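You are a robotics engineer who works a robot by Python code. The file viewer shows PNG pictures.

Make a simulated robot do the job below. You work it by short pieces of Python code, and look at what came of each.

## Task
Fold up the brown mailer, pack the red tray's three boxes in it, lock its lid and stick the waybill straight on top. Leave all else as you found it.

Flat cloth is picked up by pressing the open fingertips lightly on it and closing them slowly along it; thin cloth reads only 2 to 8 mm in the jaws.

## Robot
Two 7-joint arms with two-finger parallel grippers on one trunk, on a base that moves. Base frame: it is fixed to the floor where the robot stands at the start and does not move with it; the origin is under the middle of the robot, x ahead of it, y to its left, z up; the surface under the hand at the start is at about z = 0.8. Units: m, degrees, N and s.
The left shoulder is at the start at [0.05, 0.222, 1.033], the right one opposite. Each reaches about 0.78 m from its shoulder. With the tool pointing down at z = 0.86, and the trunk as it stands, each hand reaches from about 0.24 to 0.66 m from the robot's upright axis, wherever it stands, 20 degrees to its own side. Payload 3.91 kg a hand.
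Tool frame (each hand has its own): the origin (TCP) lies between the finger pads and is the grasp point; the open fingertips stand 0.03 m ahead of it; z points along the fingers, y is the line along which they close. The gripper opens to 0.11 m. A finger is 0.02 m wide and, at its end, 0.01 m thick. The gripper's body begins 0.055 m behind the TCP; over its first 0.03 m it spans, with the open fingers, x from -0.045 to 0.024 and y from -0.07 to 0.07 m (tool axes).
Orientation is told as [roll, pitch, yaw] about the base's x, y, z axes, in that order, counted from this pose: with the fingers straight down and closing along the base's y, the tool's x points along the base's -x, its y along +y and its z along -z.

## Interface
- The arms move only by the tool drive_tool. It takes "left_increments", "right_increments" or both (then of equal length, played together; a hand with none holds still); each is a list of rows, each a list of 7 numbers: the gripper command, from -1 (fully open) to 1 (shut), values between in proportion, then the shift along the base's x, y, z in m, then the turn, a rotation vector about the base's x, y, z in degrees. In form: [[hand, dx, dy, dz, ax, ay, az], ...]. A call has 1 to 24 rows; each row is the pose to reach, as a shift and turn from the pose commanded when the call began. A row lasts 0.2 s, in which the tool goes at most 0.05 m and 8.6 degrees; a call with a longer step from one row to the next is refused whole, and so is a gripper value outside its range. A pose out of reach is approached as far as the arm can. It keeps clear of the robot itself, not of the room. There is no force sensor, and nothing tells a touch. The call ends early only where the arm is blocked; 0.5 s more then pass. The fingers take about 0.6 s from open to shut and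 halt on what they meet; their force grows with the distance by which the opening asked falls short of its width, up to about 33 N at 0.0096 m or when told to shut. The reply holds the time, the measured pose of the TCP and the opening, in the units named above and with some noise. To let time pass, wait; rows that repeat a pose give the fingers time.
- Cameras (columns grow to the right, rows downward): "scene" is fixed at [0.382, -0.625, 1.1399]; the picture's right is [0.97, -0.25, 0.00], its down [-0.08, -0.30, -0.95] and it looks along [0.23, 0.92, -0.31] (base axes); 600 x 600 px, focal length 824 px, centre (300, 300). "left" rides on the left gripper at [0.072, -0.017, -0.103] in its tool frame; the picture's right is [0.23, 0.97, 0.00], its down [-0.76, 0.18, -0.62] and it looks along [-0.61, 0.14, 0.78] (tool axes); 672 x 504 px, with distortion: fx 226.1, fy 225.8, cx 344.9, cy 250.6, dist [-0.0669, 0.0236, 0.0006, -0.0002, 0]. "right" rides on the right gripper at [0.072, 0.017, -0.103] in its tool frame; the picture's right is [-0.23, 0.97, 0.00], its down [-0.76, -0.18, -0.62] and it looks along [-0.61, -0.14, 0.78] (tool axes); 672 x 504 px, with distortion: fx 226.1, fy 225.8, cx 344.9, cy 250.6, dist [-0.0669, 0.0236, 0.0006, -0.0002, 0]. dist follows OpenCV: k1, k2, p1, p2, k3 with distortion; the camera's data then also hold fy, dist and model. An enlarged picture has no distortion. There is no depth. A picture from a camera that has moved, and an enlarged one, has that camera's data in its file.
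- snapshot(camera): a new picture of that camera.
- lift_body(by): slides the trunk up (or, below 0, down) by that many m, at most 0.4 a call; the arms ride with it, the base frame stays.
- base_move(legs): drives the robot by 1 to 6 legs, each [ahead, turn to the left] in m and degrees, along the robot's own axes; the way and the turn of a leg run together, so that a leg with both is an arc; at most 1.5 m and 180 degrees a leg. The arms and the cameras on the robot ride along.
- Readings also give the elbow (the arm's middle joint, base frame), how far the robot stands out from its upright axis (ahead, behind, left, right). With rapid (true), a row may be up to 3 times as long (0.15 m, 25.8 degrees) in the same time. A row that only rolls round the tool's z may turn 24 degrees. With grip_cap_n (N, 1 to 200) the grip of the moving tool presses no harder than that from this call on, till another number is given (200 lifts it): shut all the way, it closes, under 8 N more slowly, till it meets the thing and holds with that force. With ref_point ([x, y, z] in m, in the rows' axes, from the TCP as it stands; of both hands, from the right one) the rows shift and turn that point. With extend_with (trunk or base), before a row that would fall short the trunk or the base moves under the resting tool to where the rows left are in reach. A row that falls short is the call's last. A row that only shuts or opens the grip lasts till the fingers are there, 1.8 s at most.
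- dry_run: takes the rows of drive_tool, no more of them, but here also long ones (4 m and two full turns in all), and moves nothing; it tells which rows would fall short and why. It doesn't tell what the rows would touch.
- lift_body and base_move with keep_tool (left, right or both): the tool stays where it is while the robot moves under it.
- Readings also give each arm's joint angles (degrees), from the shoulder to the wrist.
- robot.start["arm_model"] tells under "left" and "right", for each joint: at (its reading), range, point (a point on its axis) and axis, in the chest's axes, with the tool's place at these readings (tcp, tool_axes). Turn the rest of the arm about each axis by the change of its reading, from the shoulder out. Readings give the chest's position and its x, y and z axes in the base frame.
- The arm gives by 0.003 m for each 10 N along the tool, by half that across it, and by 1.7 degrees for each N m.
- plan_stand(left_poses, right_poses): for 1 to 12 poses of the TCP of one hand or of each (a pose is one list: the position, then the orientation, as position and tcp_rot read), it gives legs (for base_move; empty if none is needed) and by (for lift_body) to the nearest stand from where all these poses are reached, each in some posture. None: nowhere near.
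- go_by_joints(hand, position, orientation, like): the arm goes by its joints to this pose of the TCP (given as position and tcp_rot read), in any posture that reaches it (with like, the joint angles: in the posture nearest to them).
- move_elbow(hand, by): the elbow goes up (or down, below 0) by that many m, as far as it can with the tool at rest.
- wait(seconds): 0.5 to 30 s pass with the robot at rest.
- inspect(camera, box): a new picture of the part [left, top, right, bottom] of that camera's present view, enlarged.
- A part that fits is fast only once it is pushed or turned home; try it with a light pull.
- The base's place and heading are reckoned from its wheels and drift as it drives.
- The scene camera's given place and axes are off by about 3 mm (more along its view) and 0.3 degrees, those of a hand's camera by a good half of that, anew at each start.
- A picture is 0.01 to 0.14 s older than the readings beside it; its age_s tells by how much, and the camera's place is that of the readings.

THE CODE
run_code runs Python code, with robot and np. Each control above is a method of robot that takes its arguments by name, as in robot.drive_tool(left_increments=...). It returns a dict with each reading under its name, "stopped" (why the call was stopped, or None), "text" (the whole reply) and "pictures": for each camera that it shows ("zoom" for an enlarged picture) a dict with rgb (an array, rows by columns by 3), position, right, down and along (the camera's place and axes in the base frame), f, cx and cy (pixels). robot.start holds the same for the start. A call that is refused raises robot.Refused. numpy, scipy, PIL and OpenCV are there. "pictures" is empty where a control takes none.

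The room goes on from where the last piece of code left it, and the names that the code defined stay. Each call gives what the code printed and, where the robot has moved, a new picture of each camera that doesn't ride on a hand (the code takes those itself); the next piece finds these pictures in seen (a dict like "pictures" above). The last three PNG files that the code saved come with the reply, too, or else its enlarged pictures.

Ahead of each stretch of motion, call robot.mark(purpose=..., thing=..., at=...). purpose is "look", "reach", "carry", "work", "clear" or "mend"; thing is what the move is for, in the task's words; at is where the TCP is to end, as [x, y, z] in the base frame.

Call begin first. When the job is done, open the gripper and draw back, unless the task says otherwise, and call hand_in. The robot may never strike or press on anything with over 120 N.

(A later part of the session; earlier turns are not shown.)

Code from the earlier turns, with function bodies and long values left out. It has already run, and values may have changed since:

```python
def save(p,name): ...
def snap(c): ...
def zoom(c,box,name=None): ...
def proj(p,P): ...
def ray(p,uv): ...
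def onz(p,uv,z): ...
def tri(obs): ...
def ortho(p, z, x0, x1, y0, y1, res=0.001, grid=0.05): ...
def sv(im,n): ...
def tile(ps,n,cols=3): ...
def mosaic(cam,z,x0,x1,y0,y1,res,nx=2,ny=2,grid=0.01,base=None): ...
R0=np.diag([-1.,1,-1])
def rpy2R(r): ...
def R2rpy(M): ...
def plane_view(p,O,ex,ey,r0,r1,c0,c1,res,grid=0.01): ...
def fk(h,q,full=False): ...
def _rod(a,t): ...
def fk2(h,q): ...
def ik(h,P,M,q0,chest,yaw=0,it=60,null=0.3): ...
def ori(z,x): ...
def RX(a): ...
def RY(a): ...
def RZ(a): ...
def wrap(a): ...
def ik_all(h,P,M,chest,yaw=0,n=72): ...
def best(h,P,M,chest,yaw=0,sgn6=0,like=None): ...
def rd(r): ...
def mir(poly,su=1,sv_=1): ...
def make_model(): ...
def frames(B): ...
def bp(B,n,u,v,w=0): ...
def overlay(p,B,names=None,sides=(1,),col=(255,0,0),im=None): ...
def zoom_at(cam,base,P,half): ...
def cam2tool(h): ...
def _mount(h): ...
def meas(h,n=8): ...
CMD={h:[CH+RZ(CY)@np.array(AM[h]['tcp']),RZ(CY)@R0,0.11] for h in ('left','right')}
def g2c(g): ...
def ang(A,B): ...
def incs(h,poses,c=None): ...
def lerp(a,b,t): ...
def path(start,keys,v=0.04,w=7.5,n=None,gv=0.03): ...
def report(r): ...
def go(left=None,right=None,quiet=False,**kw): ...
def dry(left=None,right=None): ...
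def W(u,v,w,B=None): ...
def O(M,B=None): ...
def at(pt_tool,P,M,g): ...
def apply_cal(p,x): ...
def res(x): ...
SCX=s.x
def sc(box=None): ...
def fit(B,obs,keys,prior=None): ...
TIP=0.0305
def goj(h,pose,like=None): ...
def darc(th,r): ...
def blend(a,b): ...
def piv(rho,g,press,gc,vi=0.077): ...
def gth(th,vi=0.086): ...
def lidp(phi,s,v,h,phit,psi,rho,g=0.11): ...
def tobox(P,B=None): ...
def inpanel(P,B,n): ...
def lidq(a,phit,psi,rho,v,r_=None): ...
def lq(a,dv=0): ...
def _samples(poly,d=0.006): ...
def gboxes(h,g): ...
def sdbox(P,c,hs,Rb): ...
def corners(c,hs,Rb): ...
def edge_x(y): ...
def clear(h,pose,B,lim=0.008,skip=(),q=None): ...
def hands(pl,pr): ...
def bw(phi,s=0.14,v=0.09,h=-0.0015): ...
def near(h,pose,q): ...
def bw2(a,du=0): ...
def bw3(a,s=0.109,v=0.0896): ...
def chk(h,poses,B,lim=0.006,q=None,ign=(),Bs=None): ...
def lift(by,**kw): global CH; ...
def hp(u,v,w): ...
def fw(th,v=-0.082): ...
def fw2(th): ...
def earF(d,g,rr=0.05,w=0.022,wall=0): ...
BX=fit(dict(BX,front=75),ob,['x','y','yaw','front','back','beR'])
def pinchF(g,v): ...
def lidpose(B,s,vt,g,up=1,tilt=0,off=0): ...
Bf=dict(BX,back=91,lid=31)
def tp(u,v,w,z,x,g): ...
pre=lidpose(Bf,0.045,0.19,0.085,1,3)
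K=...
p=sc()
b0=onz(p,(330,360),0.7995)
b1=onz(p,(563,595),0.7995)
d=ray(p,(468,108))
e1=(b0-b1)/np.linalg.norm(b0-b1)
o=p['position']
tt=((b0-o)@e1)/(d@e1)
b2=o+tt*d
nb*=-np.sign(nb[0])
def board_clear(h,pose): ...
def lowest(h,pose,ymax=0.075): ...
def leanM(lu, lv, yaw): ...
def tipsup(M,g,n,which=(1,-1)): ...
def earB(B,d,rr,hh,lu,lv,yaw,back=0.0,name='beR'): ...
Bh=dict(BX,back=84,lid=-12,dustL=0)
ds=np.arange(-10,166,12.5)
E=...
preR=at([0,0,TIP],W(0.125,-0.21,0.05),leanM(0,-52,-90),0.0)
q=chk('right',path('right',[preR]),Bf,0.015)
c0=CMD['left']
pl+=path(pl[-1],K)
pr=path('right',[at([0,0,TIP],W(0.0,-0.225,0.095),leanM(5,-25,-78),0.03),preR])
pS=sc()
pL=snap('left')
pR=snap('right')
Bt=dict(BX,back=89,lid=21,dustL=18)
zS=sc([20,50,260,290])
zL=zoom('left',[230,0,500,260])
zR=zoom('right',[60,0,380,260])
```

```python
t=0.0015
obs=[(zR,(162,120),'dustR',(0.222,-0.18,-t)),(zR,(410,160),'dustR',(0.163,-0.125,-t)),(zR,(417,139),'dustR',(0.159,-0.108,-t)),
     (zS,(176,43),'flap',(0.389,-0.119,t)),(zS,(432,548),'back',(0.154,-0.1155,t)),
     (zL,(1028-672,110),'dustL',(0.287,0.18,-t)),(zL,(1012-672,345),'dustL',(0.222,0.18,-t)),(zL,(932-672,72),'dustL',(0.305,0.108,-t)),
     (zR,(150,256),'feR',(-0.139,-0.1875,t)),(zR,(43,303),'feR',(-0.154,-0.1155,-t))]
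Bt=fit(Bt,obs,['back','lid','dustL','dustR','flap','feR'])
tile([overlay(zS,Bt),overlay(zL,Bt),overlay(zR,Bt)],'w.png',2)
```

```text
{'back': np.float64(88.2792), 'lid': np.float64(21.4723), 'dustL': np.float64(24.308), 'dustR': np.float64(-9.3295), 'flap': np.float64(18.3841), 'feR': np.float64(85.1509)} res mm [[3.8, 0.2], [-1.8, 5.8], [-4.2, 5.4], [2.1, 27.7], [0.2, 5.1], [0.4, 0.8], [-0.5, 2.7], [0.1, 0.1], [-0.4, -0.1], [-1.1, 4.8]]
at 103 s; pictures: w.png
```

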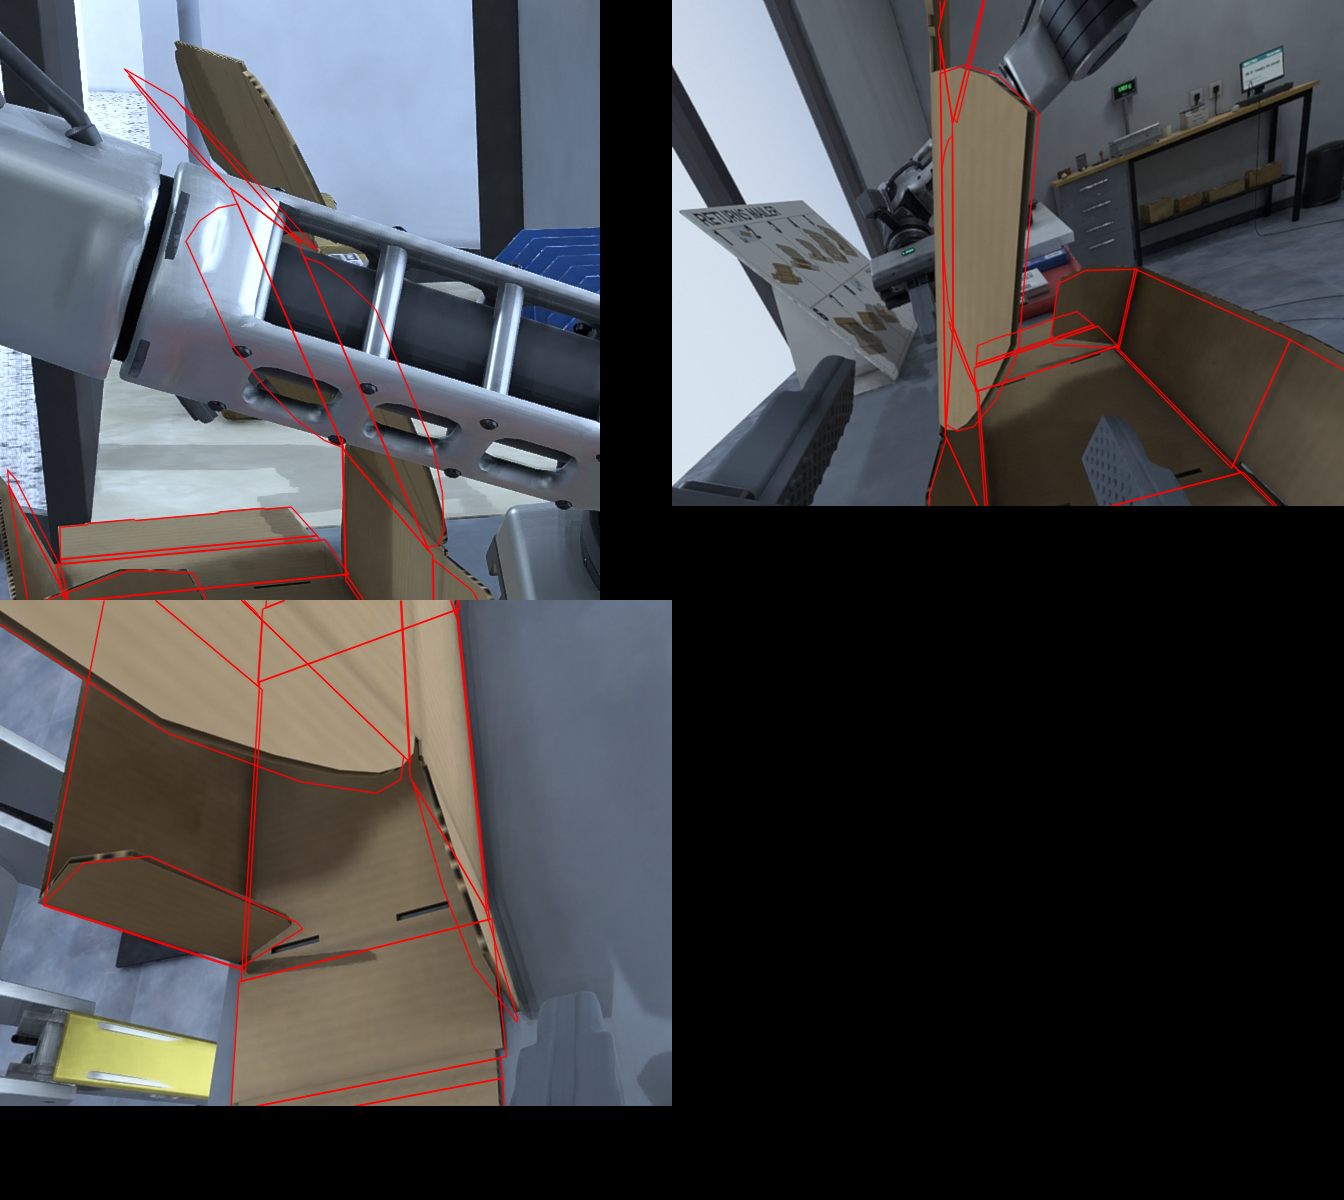

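```python
Pn=bp(Bt,'back',0.156,-0.113,0)
a=apply_cal(zoom_at('scene',pS,Pn,50),SCX);b=zoom_at('right',pR,Pn,56);c=zoom_at('left',pL,bp(Bt,'back',0.156,0.113,0),56)
c2=zoom_at('left',pL,bp(Bt,'front',-0.154,-0.1155,0),56)
tile([overlay(a,Bt,sides=(1,-1)),overlay(b,Bt,sides=(1,-1)),overlay(c,Bt,sides=(1,-1)),overlay(c2,Bt,sides=(1,-1))],'w.png',2)
```

```text
at 103 s; pictures: w.png
```

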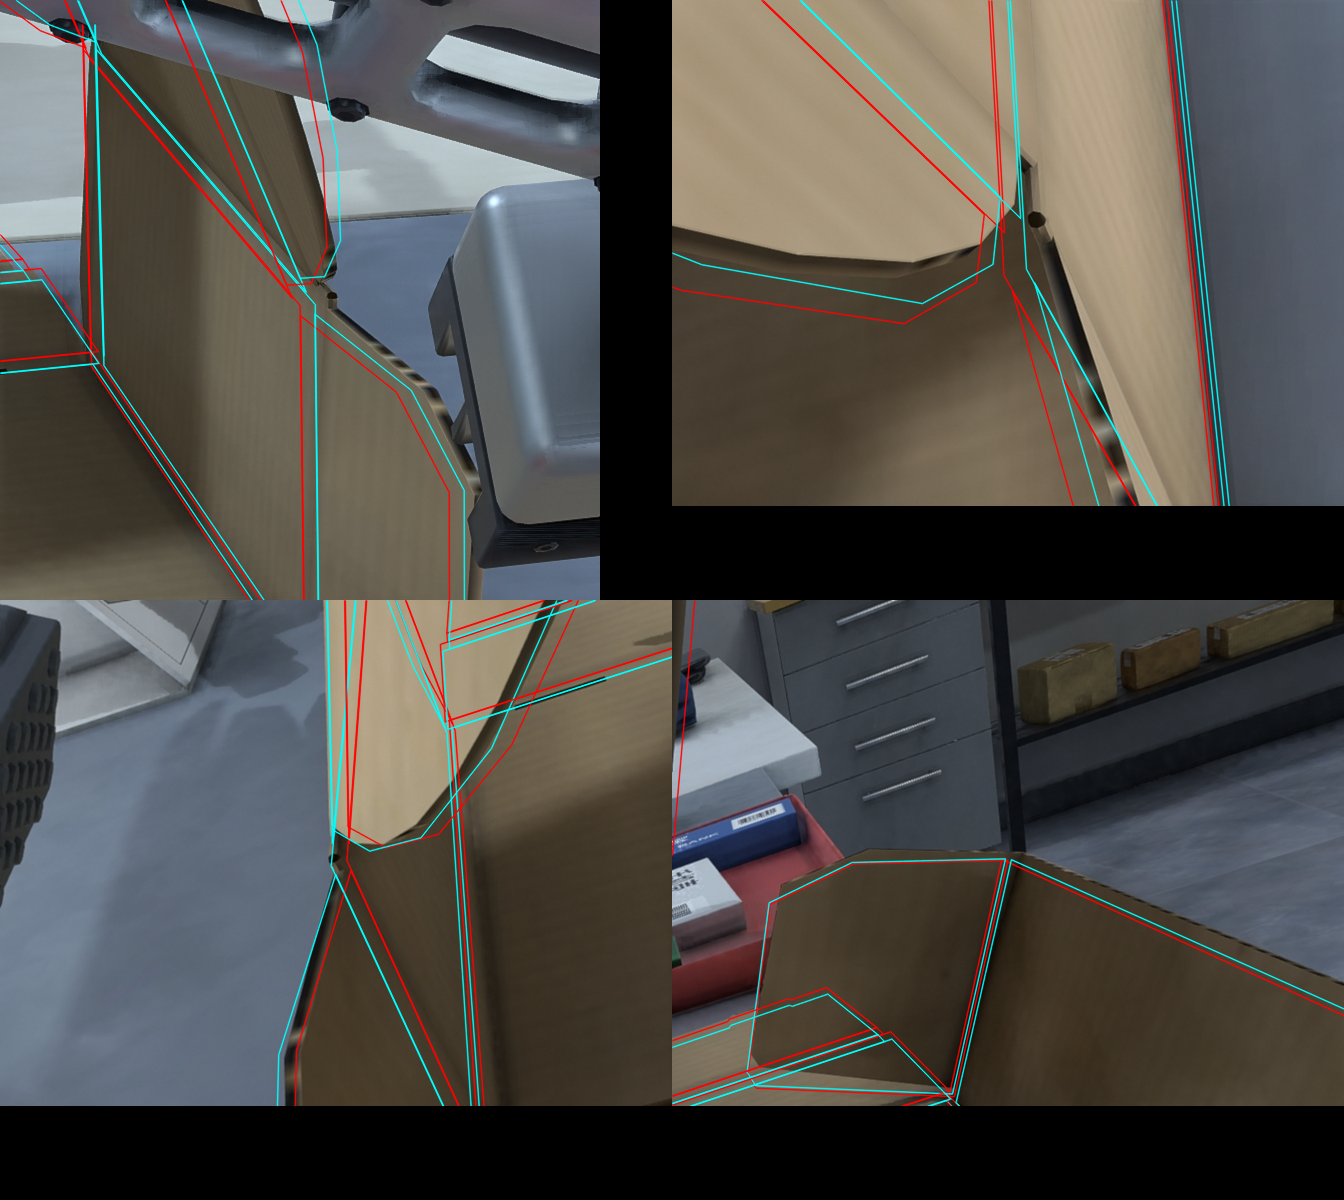

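```python
r1=tri([(a,(332,297)),(b,(364,218))]);print(r1, tobox(r1[0]) if isinstance(r1,tuple) else tobox(r1))
r1=tri([(a,(319,283)),(b,(353,168))]);print(r1, tobox(r1[0]) if isinstance(r1,tuple) else tobox(r1))
r1=tri([(zR,(44,303)),(c2,(1005-672,850-600))]);print(r1, tobox(r1[0]) if isinstance(r1,tuple) else tobox(r1))
r1=tri([(zR,(150,256)),(c2,(783-672,885-600))]);print(r1, tobox(r1[0]) if isinstance(r1,tuple) else tobox(r1))
r1=tri([(zR,(130,251)),(c2,(868-672,849-600))]);print(r1, tobox(r1[0]) if isinstance(r1,tuple) else tobox(r1))
print(tobox(bp(Bt,'front',-0.154,-0.1155,0)),tobox(bp(Bt,'feR',-0.139,-0.1875,0)),tobox(bp(Bt,'feR',-0.1515,-0.163,0)))
sv(np.hstack([zR['rgb'],c2['rgb']]),'w.png')
```

```text
(array([0.5122, 0.291 , 0.88  ]), [array([-4.3, -5.3]), array([10. ,  9.1])]) [ 0.0854 -0.1115  0.0805]
(array([0.5109, 0.2983, 0.8809]), [array([-3.7, -4.8]), array([8.8, 8.5])]) [ 0.0846 -0.1042  0.0814]
(array([0.3248, 0.2735, 0.8742]), [array([-5.2, -1.3]), array([-1.6,  4.9])]) [-0.1027 -0.1146  0.0747]
(array([0.3935, 0.2743, 0.8844]), [array([-12. ,  -3.3]), array([-4. , 10.8])]) [-0.0343 -0.1191  0.0849]
(array([0.3706, 0.2854, 0.8839]), [array([-31.3,  -9.6]), array([-11.1,  30.6])]) [-0.0562 -0.1062  0.0844]
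[-0.1037 -0.1155  0.073 ] [-0.0312 -0.1216  0.0832] [-0.0584 -0.1195  0.0867]
at 103 s; pictures: w.png
```

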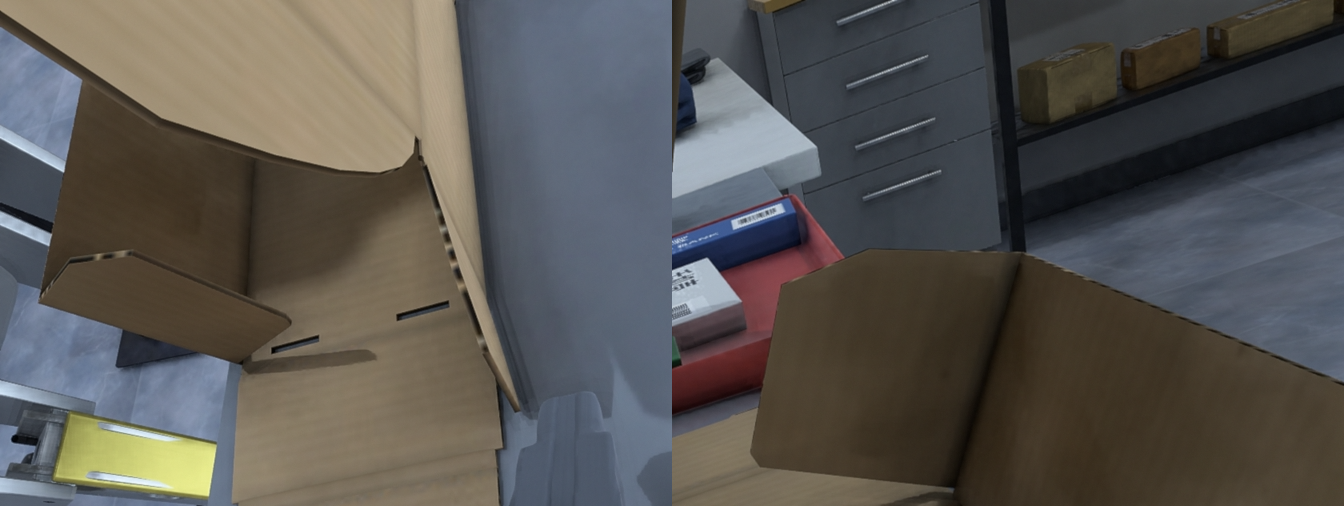

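```python
BX.update(back=85.5,lid=23,dustL=24,dustR=-3,feR=85,flap=0)
def lp(B,g,vt=0.0965,s=0.047,tilt=4,off=0,dz=0):
    P,M,g=lidpose(B,s,vt,g,1,tilt,off);return (P+[0,0,dz],M,g)
print(clear('left',lp(dict(BX,dustL=0),0.003),dict(BX,dustL=0),0.005))
pl=path('left',[lp(BX,0.085,0.15,off=0.006),lp(BX,0.07,off=0.002)],v=0.035)
chk('left',pl,BX,0.005)
pl+=[lp(BX,0.03),lp(BX,0.0),lp(BX,0.0)]
robot.mark(purpose='reach',thing="the mailer's lid",at=list(map(float,pl[-1][0])))
r=go(left=pl)
pS=sc();pL=snap('left');pR=snap('right');BX['dustL']=0
tile([overlay(pS,BX),overlay(pL,BX),overlay(pR,BX)],'w.png',2)
```

```text
[('f+tip', 'lid', 0), ('f+tip', 'dustL', 0), ('f+mid', 'dustL', 0), ('f+root', 'dustL', 0), ('f-tip', 'lid', 0), ('f-tip', 'dustL', 0), ('f-mid', 'dustL', 0), ('f-root', 'dustL', 0), ('body', 'dustL', 2)]
left 3 [ 28.  37. -41.  73. 145. -68.  58.] []
NOTE ["left joints allow a turn about the tool's z of: [240.0, -120.0]"]
t 104.9 stopped: None
  left [0.4786 0.5282 0.9233] [-101.9, 70.8, -8.1] gap 0.0025 dP mm [0.3 0.6 2. ] dR [-0.1 -0.3  0. ] q [ 26  34 -35  73 140 -70  60]
  right [0.5602 0.1715 0.8677] [-0.2, 52.1, -85.8] gap 0.0001 dP mm [-0.9 -0.4 -0.6] dR [ 0.1  0.1 -0.1] q [  66   32  -82   32  -44   82 -108]
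  chest [0.0153, 0.4102, 1.1879]
at 105 s; pictures: scene, w.png
```

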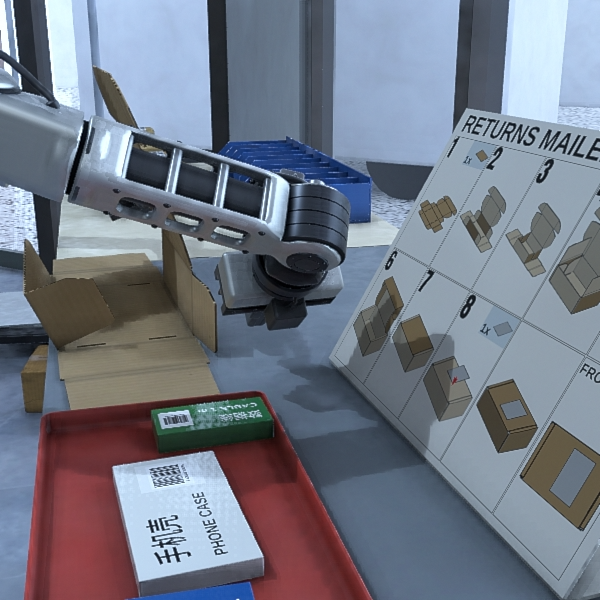

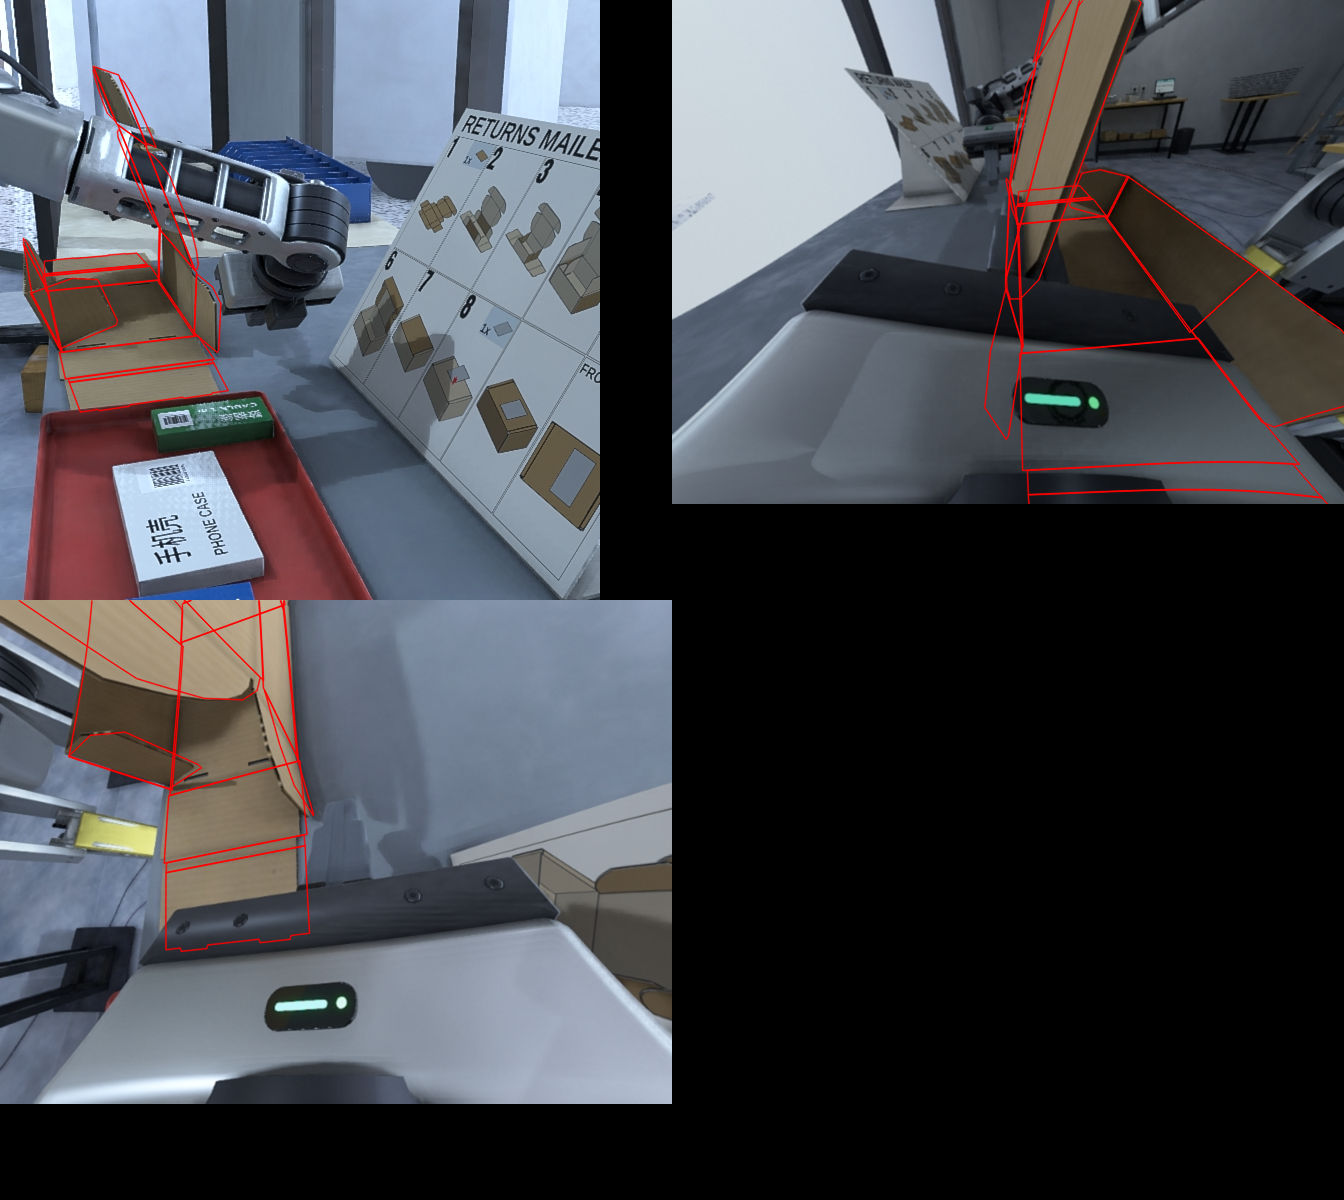

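```python
def views(B,sbox=[20,220,260,460],rbox=[60,60,380,320],sides=(1,),lbox=None):
    global zS,zR,zL
    zS=sc(sbox);zR=zoom('right',rbox);ims=[zS,zR]
    if lbox: zL=zoom('left',lbox);ims.append(zL)
    if lbox: tile([overlay(i,B,sides=sides) for i in ims],'w.png',2)
    else: tile(ims+[overlay(i,B,sides=sides) for i in ims],'w.png',2)
Bt=dict(BX,yaw=2.8,x=BX['x']-0.001)
views(Bt)
```

```text
at 105 s; pictures: w.png
```

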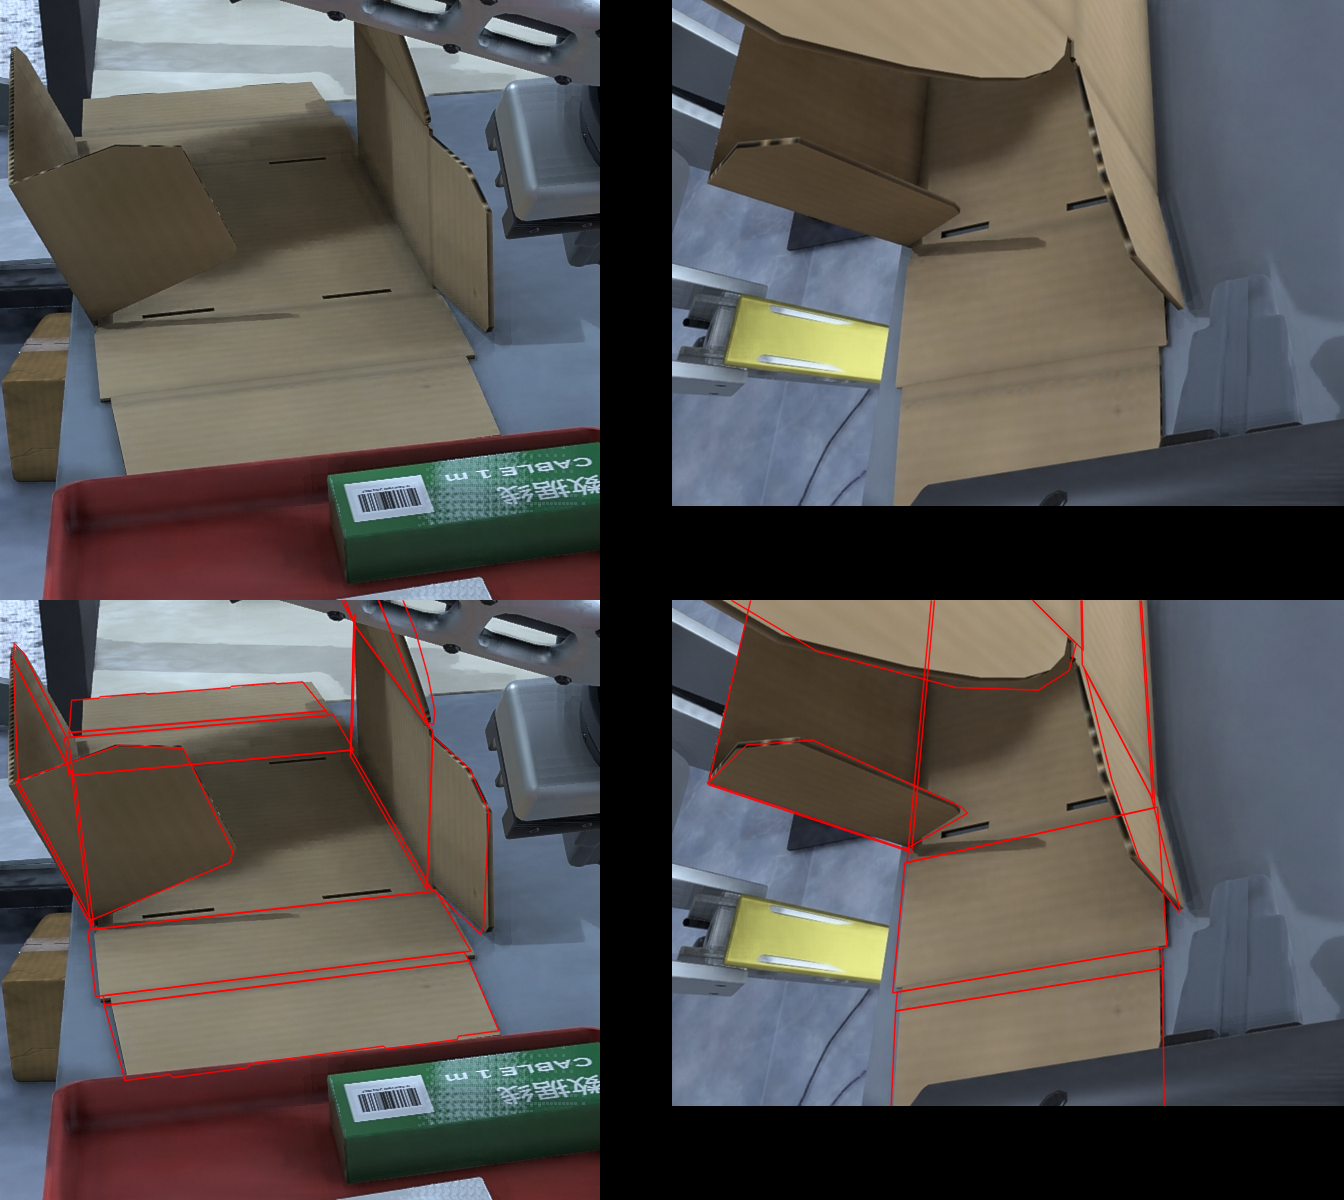

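```python
obs=[(zS,(100,398),'outR',(-0.0795,-0.2015,t)),(zS,(474,355),'outR',(0.0795,-0.2015,t)),(zS,(83,99),'inL',(-0.0725,0.2875,t)),(zS,(313,83),'inL',(0.0725,0.2875,t)),
     (zR,(224,387),'outR',(-0.0795,-0.2015,t)),(zR,(494,345),'outR',(0.0795,-0.2015,t)),
     (zS,(490,209),'beR',(0.139,-0.1875,0)),(zS,(490,330),'beR',(0.085,-0.1875,0)),(zS,(430,128),'back',(0.156,-0.1155,0)),(zR,(508,308),'beR',(0.085,-0.1875,0)),(zS,(11,181),'front',(-0.154,-0.1155,0))]
Bt=fit(Bt,obs,['x','y','yaw','back','beR','front'])
BX.update(Bt)
def held(B):  # hand pose in the lid's frame
    Rl,tl=frames(B)['lid'];return (Rl.T@(CMD['left'][0]-tl),Rl.T@CMD['left'][1])
HL=held(BX);print(HL[0],HL[1].round(3))
```

```text
{'x': np.float64(0.4211), 'y': np.float64(0.3973), 'yaw': np.float64(2.1208), 'back': np.float64(88.6348), 'beR': np.float64(-9.5474), 'front': np.float64(67.2776)} res mm [[-0.7, -2.0], [-0.4, -2.3], [-0.2, -0.7], [0.0, -1.8], [-0.9, 0.4], [1.5, -0.1], [-0.8, 0.2], [-0.3, -2.6], [0.6, 1.3], [2.1, 0.6], [0.4, 1.2]]
[0.2019 0.128  0.001 ] [[ 0.997  0.054  0.055]
 [ 0.057 -0.038 -0.998]
 [-0.052  0.998 -0.041]]
at 105 s; pictures: none, as the robot has not moved
```

```python
def hold(B,dz=0,roll=0,du=0):
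    Rl,tl=frames(B)['lid'];P=tl+Rl@HL[0];M=Rl@HL[1]
    return (P+[0,0,dz]+RZ(B['yaw'])@np.array([du,0,0]),RZ(B['yaw'])@RX(roll)@RZ(-B['yaw'])@M,0.0)
def fcorn(s): return np.array([[sx*0.0105,s*t_,z_] for sx in (1,-1) for t_ in (0,0.0095) for z_ in (0,-0.004)])
def earP(B,d,rr,hh,tilt,xoff,back=0.0,side='R'):
    name='be'+side;sg=-1 if side=='R' else 1
    b=dict(B);b[name]=d;Fm=frames(b);Re,te=Fm[name];Rw,tw=Fm['back']
    c=Re@np.array([0.078+hh,sg*(0.1155+rr),-0.0015])+te;n=Re[:,2]
    M=O(RY(90-B['back'])@RX(-sg*tilt)@RZ(90*sg)@R0)
    s=sg   # front finger: -y for the right hand, +y for the left
    cs=fcorn(s)@M.T;k=(cs@n).max()
    ref=c-n*(k+back)
    g=max(0.0,(ref-(Rw@np.array([0.078+hh,0,-0.0015-xoff])+tw))@Rw[:,2])
    return at([0,s*g/2,TIP],ref,M,g),b
Bh=dict(BX,back=86,lid=-16,dustL=0)
ds=np.r_[np.arange(-10,150,12.),155,163]
E=[earP(Bh,d,np.interp(d,[-10,110,163],[0.047,0.047,0.038]),0.034,np.interp(d,[-10,60,130],[56,58,67]),np.interp(d,[100,140],[0.01,0.0005])) for d in ds]
print([round(e[0][2],4) for e in E])
chk('right',[e[0] for e in E],Bh,0.006,Bs=[e[1] for e in E])
print([(board_clear('right',e[0]),lowest('right',e[0],0.085)) for e in E[::3]])
plh=path('left',[hold(dict(Bh,lid=5)),hold(Bh),hold(Bh,-0.002,1.0)])
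chk('left',plh,Bh,0.004,ign=(('f','lid'),('f','dustL'),('body','dustL')))
print(tobox(hold(Bh)[0]),tobox(hold(Bh,0,1)[0]+hold(Bh,0,1)[1][:,2]*0.2)-tobox(hold(Bh)[0]+hold(Bh)[1][:,2]*0.2))
```

```text
[0.0, np.float64(0.0019), np.float64(0.0111), np.float64(0.0208), np.float64(0.0306), np.float64(0.0399), np.float64(0.0479), np.float64(0.0541), np.float64(0.0579), np.float64(0.0589), np.float64(0.0553), np.float64(0.0471), np.float64(0.0374), np.float64(0.028), np.float64(0.0216), np.float64(0.0157)]
right 0 [  62.   37.  -84.   49.  -40.   72. -101.] [('f-tip', 'beR', -2), ('f-mid', 'beR', -8)]
right 1 [  61.   39.  -83.   53.  -40.   70. -100.] [('f-tip', 'beR', 0), ('f-mid', 'beR', -4)]
right 2 [  60.   40.  -83.   54.  -40.   70. -100.] [('f-tip', 'beR', 1), ('f-mid', 'beR', 0)]
right 3 [  60.   41.  -83.   56.  -40.   69. -100.] [('f-tip', 'beR', 1), ('f-mid', 'beR', 5)]
right 4 [  59.   42.  -82.   58.  -40.   68. -100.] [('f-tip', 'beR', 1)]
right 5 [ 58.  43. -82.  60. -40.  67. -99.] [('f-tip', 'beR', 2)]
right 6 [ 58.  43. -81.  62. -41.  66. -98.] [('f-tip', 'beR', 1)]
right 7 [ 57.  43. -81.  63. -40.  65. -99.] [('f-tip', 'beR', 1)]
right 8 [ 56.  42. -81.  64. -39.  64. -99.] [('f-tip', 'beR', 1)]
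right 9 [  55.   41.  -80.   64.  -38.   63. -100.] [('f-tip', 'beR', 0)]
right 10 [  54.   41.  -80.   64.  -36.   63. -100.] [('f-tip', 'beR', 0)]
right 11 [  54.   39.  -80.   63.  -35.   62. -101.] [('f+tip', 'back', 5), ('f+tip', 'beR', 5), ('f+mid', 'back', 5), ('f+mid', 'beR', 5), ('f-tip', 'beR', 0), ('cam', 'dustR', 5)]
right 12 [  54.   38.  -80.   62.  -34.   62. -102.] [('f+tip', 'back', 2), ('f+tip', 'beR', 2), ('f+mid', 'back', 2), ('f+mid', 'beR', 2), ('f-tip', 'beR', 1), ('cam', 'dustR', 3)]
right 13 [  54.   37.  -80.   61.  -34.   62. -102.] [('f+tip', 'back', 0), ('f+tip', 'beR', 4), ('f+mid', 'back', 0), ('f+mid', 'beR', 0), ('f-tip', 'beR', 1), ('cam', 'dustR', 0)]
right 14 [  54.   36.  -80.   60.  -34.   63. -102.] [('f+tip', 'back', 0), ('f+tip', 'beR', 4), ('f+mid', 'back', 0), ('f+mid', 'beR', 0), ('f-tip', 'beR', 0), ('cam', 'dustR', -3)]
right 15 [  54.   36.  -80.   59.  -34.   63. -102.] [('f+tip', 'back', 0), ('f+tip', 'beR', 3), ('f+mid', 'back', 0), ('f+mid', 'beR', 0), ('f-tip', 'beR', 0), ('cam', 'dustR', -5)]
[(np.float64(0.067), np.float64(0.098)), (np.float64(0.084), np.float64(0.094)), (np.float64(0.095), np.float64(0.094)), (np.float64(0.096), np.float64(0.097)), (np.float64(0.09), np.float64(0.096)), (np.float64(0.082), np.float64(0.095))]
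left 5 [ 33.  32. -38.  65. 139. -70. 102.] []
[0.0982 0.128  0.1228] [ 0.     -0.0001 -0.0035]
at 105 s; pictures: none, as the robot has not moved
```

```python
Bh=dict(BX,back=86,lid=-26,dustL=0)
def eP(B,d,back=0): return earP(B,d,np.interp(d,[-10,110,163],[0.047,0.047,0.038]),0.034,np.interp(d,[-10,60,130],[56,58,69]),np.interp(d,[100,140],[0.01,0.0005]),back)
E=[eP(Bh,d) for d in ds]
chk('right',[e[0] for e in E],Bh,0.006,Bs=[e[1] for e in E],ign=(('f','be'),('f','back')))
plh=path('left',[hold(dict(Bh,lid=8)),hold(dict(Bh,lid=-10)),hold(Bh)])+[hold(Bh,-0.002,1.0)]
chk('left',plh,Bh,0.004,ign=(('f','lid'),('f','dustL'),('body','dustL')),Bs=[dict(Bh,lid=l) for l in np.linspace(BX['lid'],-26,len(plh))[1:]]+[Bh])
st=eP(Bh,-10,0.012)[0]
pr=path('right',[st],n=len(plh))+[e[0] for e in E[:10]]
print(len(plh),len(pr),clear('right',st,dict(Bh,beR=-10),0.006))
robot.mark(purpose='work',thing="the mailer's right back ear",at=list(map(float,pr[-1][0])))
r=go(left=plh,right=pr)
BX.update(Bh,beR=98)
views(BX)
```

```text
right 15 [  54.   35.  -80.   58.  -32.   64. -104.] []
left 7 [ 34.  31. -39.  62. 139. -70. 112.] []
8 18 [('f-mid', 'beR', 4)]
NOTE ["left joints allow a turn about the tool's z of: [290.0, -70.0]", "right joints allow a turn about the tool's z of: [300.0, -80.0]"]
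t 109.0 stopped: None
  left [0.5223 0.5287 0.9161] [90.7, 57.1, -174.3] gap 0.0033 dP mm [ 0.4 -0.5 -1. ] dR [ 0.2 -0.1 -0.6] q [ 36  33 -43  62 142 -70 110]
  right [0.491  0.2563 0.85  ] [-9.7, 63.5, -96.5] gap 0.0576 dP mm [ 1.2 -1.1  0.5] dR [-0.2  0.3  0.1] q [  54   41  -80   63  -37   64 -101]
  chest [0.0151, 0.411, 1.191]
at 109 s; pictures: scene, w.png
```

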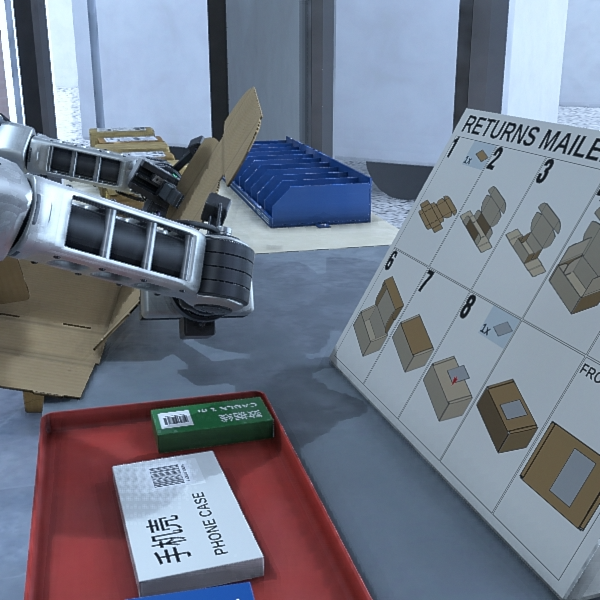

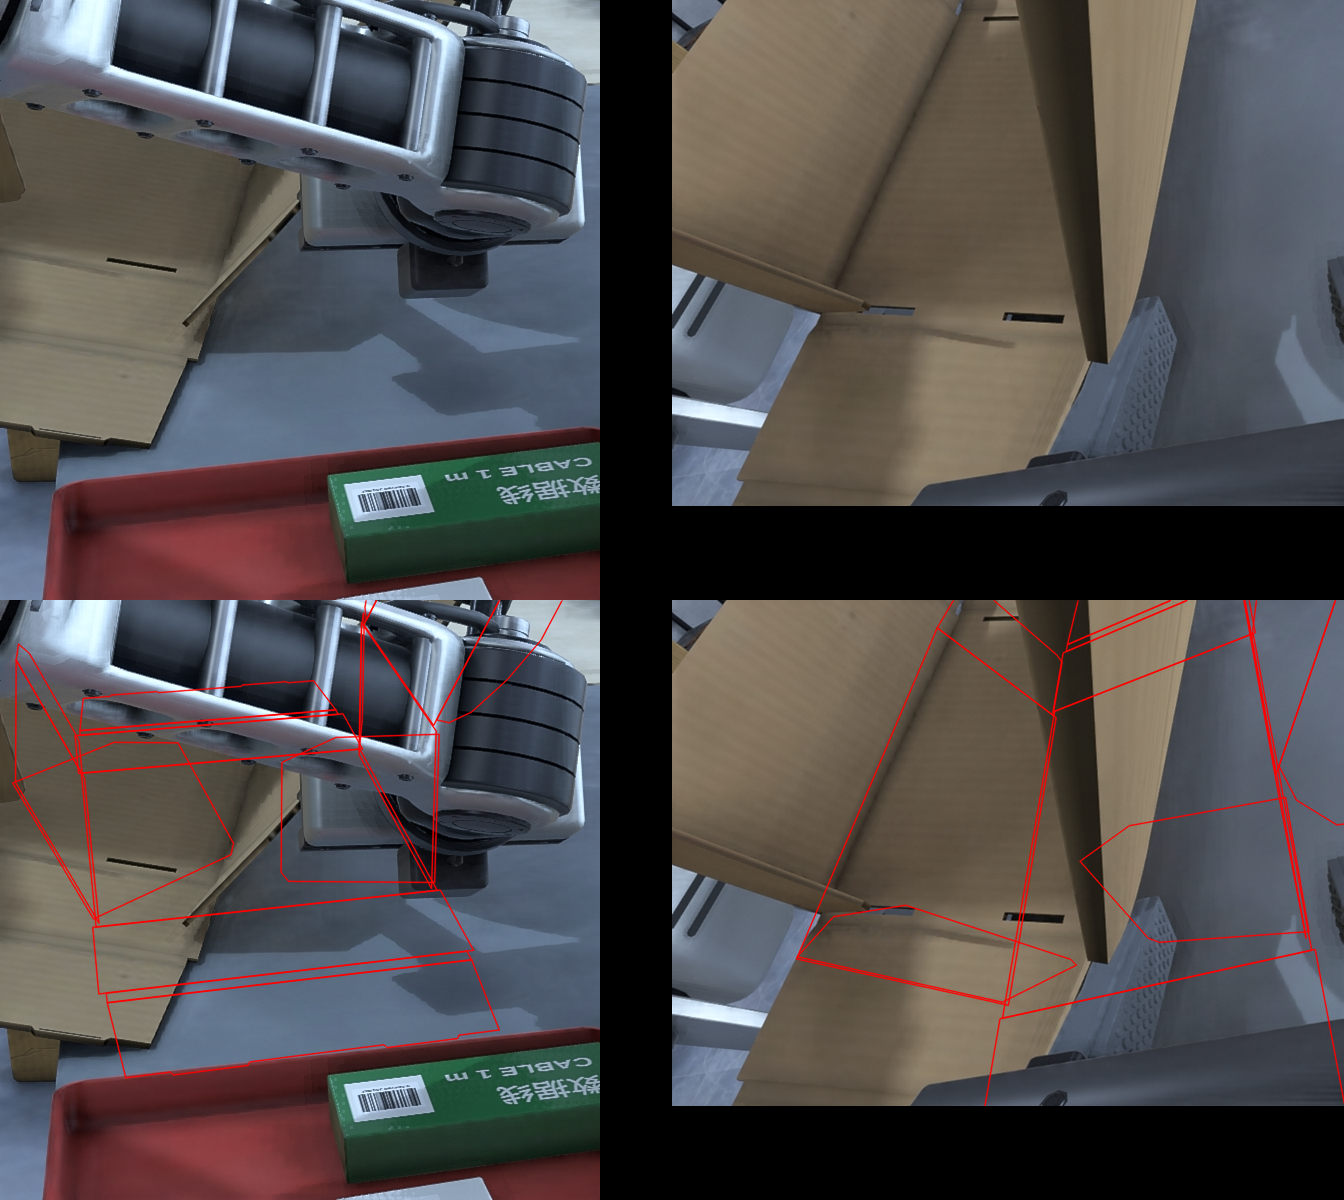

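```python
pS=sc();pL=snap('left');pR=snap('right');zS=sc([0,120,300,420])
tile([pL,pR,zS],'w.png',2)
```

```text
at 109 s; pictures: w.png
```

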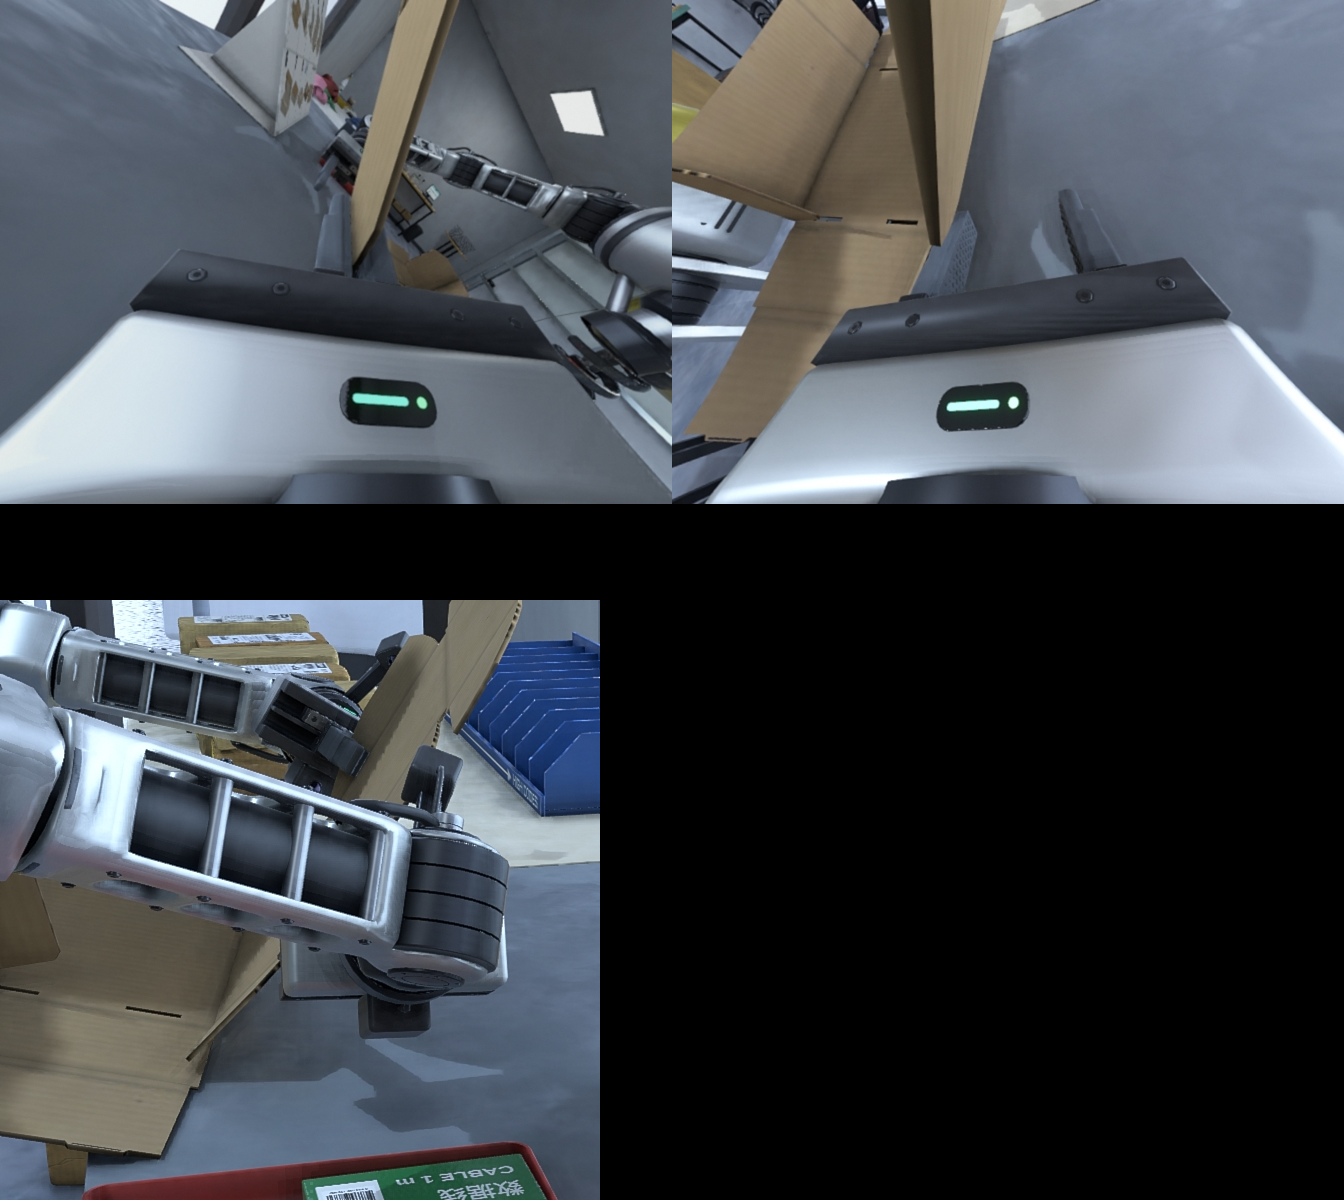

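```python
obs=[(zR,(242,311),'base',(-0.026,-0.112,t)),(zR,(332,316),'base',(0.026,-0.112,t)),(zR,(391,319),'base',(0.056,-0.112,t)),(zR,(312,18),'base',(0.026,0.112,t)),
     (zR,(66,479),'outR',(-0.0795,-0.2015,t)),
     (zS,(127,407),'base',(0.026,-0.112,t)),(zS,(180,416),'base',(0.056,-0.112,t)),(zS,(39,392),'base',(-0.026,-0.112,t)),(zS,(200,487),'outR',(0.0795,-0.2015,t)),(zS,(163,555),'inR',(0.0725,-0.2875,t)),
     (zS,(188,458),'beR',(0.085,-0.1875,0)),(zS,(456,132),'lockR',(0.322,-0.191,0)),(zS,(58,358),'feR',(-0.085,-0.1875,0))]
Bt=dict(BX,x=0.35,zt=0.82,pitch=15,roll=0,back=60,lid=15,beR=0)
Bt=fit(Bt,obs,['x','y','zt','yaw','pitch','roll','back','lid','beR','front'])
tile([overlay(pL,Bt),overlay(pR,Bt),overlay(zS,Bt),overlay(zR,Bt)],'w.png',2)
print(held(Bt))
for n,pt in (('inR',(0.0725,-0.2875,-t)),('inL',(0.0725,0.2875,-t)),('base',(0.078,0,-t)),('base',(-0.078,0,-t))): print(n,bp(Bt,n,*pt))
```

```text
{'x': np.float64(0.3478), 'y': np.float64(0.4347), 'zt': np.float64(0.83), 'yaw': np.float64(-8.5894), 'pitch': np.float64(12.8055), 'roll': np.float64(4.3154), 'back': np.float64(68.4334), 'lid': np.float64(-3.9428), 'beR': np.float64(8.9155), 'front': np.float64(71.8103)} res mm [[-2.0, 0.3], [1.0, -0.3], [-0.5, -0.6], [100.3, 0.3], [0.7, 1.3], [-0.3, -1.3], [-1.3, -1.6], [-1.9, -1.4], [-0.4, 0.2], [0.5, 4.0], [-0.0, 0.0], [0.0, -0.1], [2.7, -0.3]]
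(array([ 0.2013,  0.128 , -0.0099]), array([[ 0.9719, -0.0637,  0.2265],
       [ 0.2126, -0.1752, -0.9613],
       [ 0.1009,  0.9825, -0.1568]]))
inR [0.3698 0.1415 0.7929]
inL [0.4649 0.707  0.8351]
base [0.4227 0.4235 0.8128]
base [0.2723 0.4462 0.8474]
at 109 s; pictures: w.png
```

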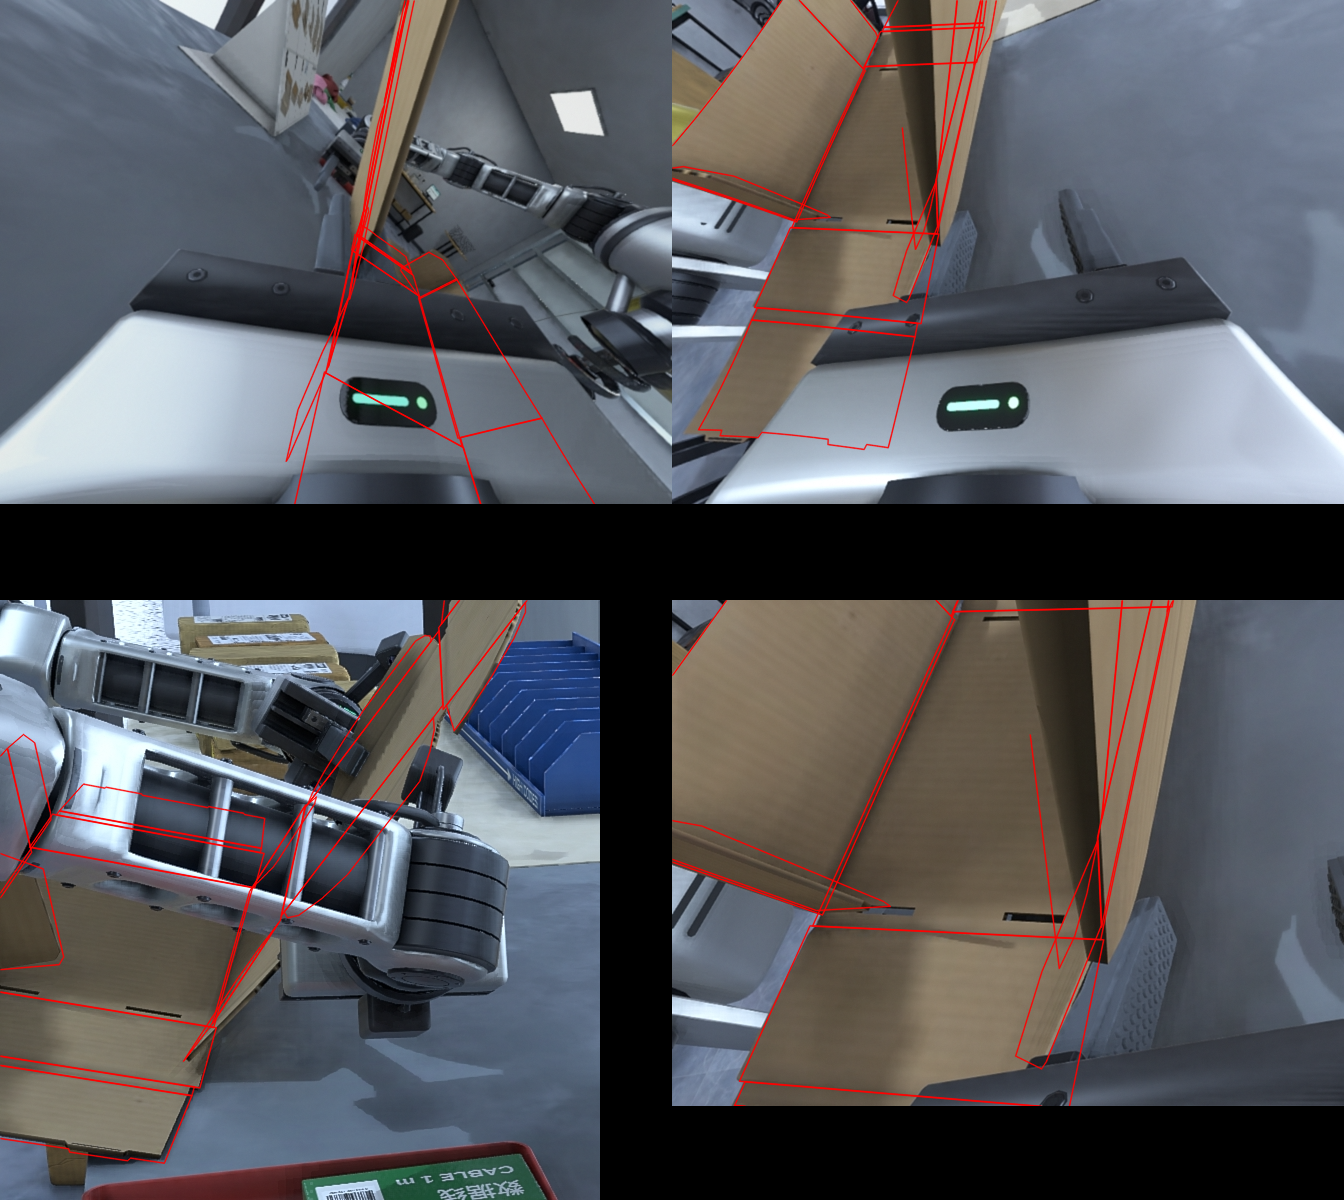

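```python
obs[3]=(zR,(312,18),'base',(-0.056,0.112,t))
obs+= [(zS,(278,358),'beR',(0.139,-0.1875,0))]
Bt=fit(dict(Bt,back=63,lid=10),obs,['x','y','zt','yaw','pitch','roll','back','lid','beR','front'])
print(held(Bt))
print(clear('right',CMD['right'],Bt,0.015))
B1=dict(BX,back=76,lid=22,beR=0)
c0=CMD['right'];zt_=c0[1][:,2]
k1=(c0[0]-0.10*zt_+[0.01,0,0],c0[1],0.058)
k2=at([0,0,TIP],W(0.0,-0.225,0.12),leanM(-5,-30,-55),0.08)
k3=at([0,0,TIP],W(-0.025,-0.08,0.125),leanM(-10,-8,-15),0.10)
k4=at([0,0,TIP],W(-0.02,-0.025,0.10),leanM(-12,0,0),0.105)
pr1=path('right',[k1],v=0.035);pr2=path(k1,[k2,k3,k4],w=8)
pl=[tuple(CMD['left'])]*len(pr1)+path('left',[hold(dict(B1,back=80,lid=-5),0.003),hold(B1,0.001)],w=6.5)
print(len(pr1),len(pr2),len(pl))
q=chk('right',pr1,Bt,0.01)
chk('right',pr2[:3],Bt,0.015,q=q)
chk('right',pr2,B1,0.015,q=q)
print(hands(pl[-1],k4))
dry(left=(pl+[pl[-1]]*24)[:len(pr1+pr2)],right=pr1+pr2)
```

```text
{'x': np.float64(0.3503), 'y': np.float64(0.4339), 'zt': np.float64(0.8302), 'yaw': np.float64(-9.304), 'pitch': np.float64(12.65), 'roll': np.float64(4.1326), 'back': np.float64(56.8362), 'lid': np.float64(12.8173), 'beR': np.float64(9.8678), 'front': np.float64(72.1959)} res mm [[-1.3, -0.1], [1.5, -0.0], [-0.1, -0.0], [-0.1, 1.4], [0.3, 0.2], [0.9, -1.7], [-0.1, -1.9], [-0.6, -1.8], [-0.3, -0.2], [-0.5, 3.4], [1.9, -2.1], [-0.2, 0.4], [3.9, -0.3], [-11.3, 17.5]]
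(array([0.1998, 0.1299, 0.0047]), array([[ 0.9763,  0.0292,  0.2144],
       [ 0.2161, -0.1863, -0.9584],
       [ 0.012 ,  0.9821, -0.1882]]))
[('f-tip', 'back', 8), ('f-tip', 'beR', 1), ('f-tip', 'dustR', 12), ('f-mid', 'beR', -2), ('f-mid', 'dustR', 10), ('body', 'dustR', 10), ('cam', 'dustR', -4), ('cam', 'lockR', 3)]
3 15 9
right 0 [  57.   44.  -82.   62.  -34.   68. -102.] [('f-tip', 'beR', 8)]
right 2 [  63.   47.  -86.   55.  -29.   77. -105.] []
right 2 [  66.   59.  -82.   80.  -50.   68. -104.] []
right 14 [  71.   23.  -85.  113. -119.   94.  -95.] []
(np.float64(0.11), 'right', 'f+mid', 'f+tip')
dry 18 every row is in reach
at 109 s; pictures: scene
```

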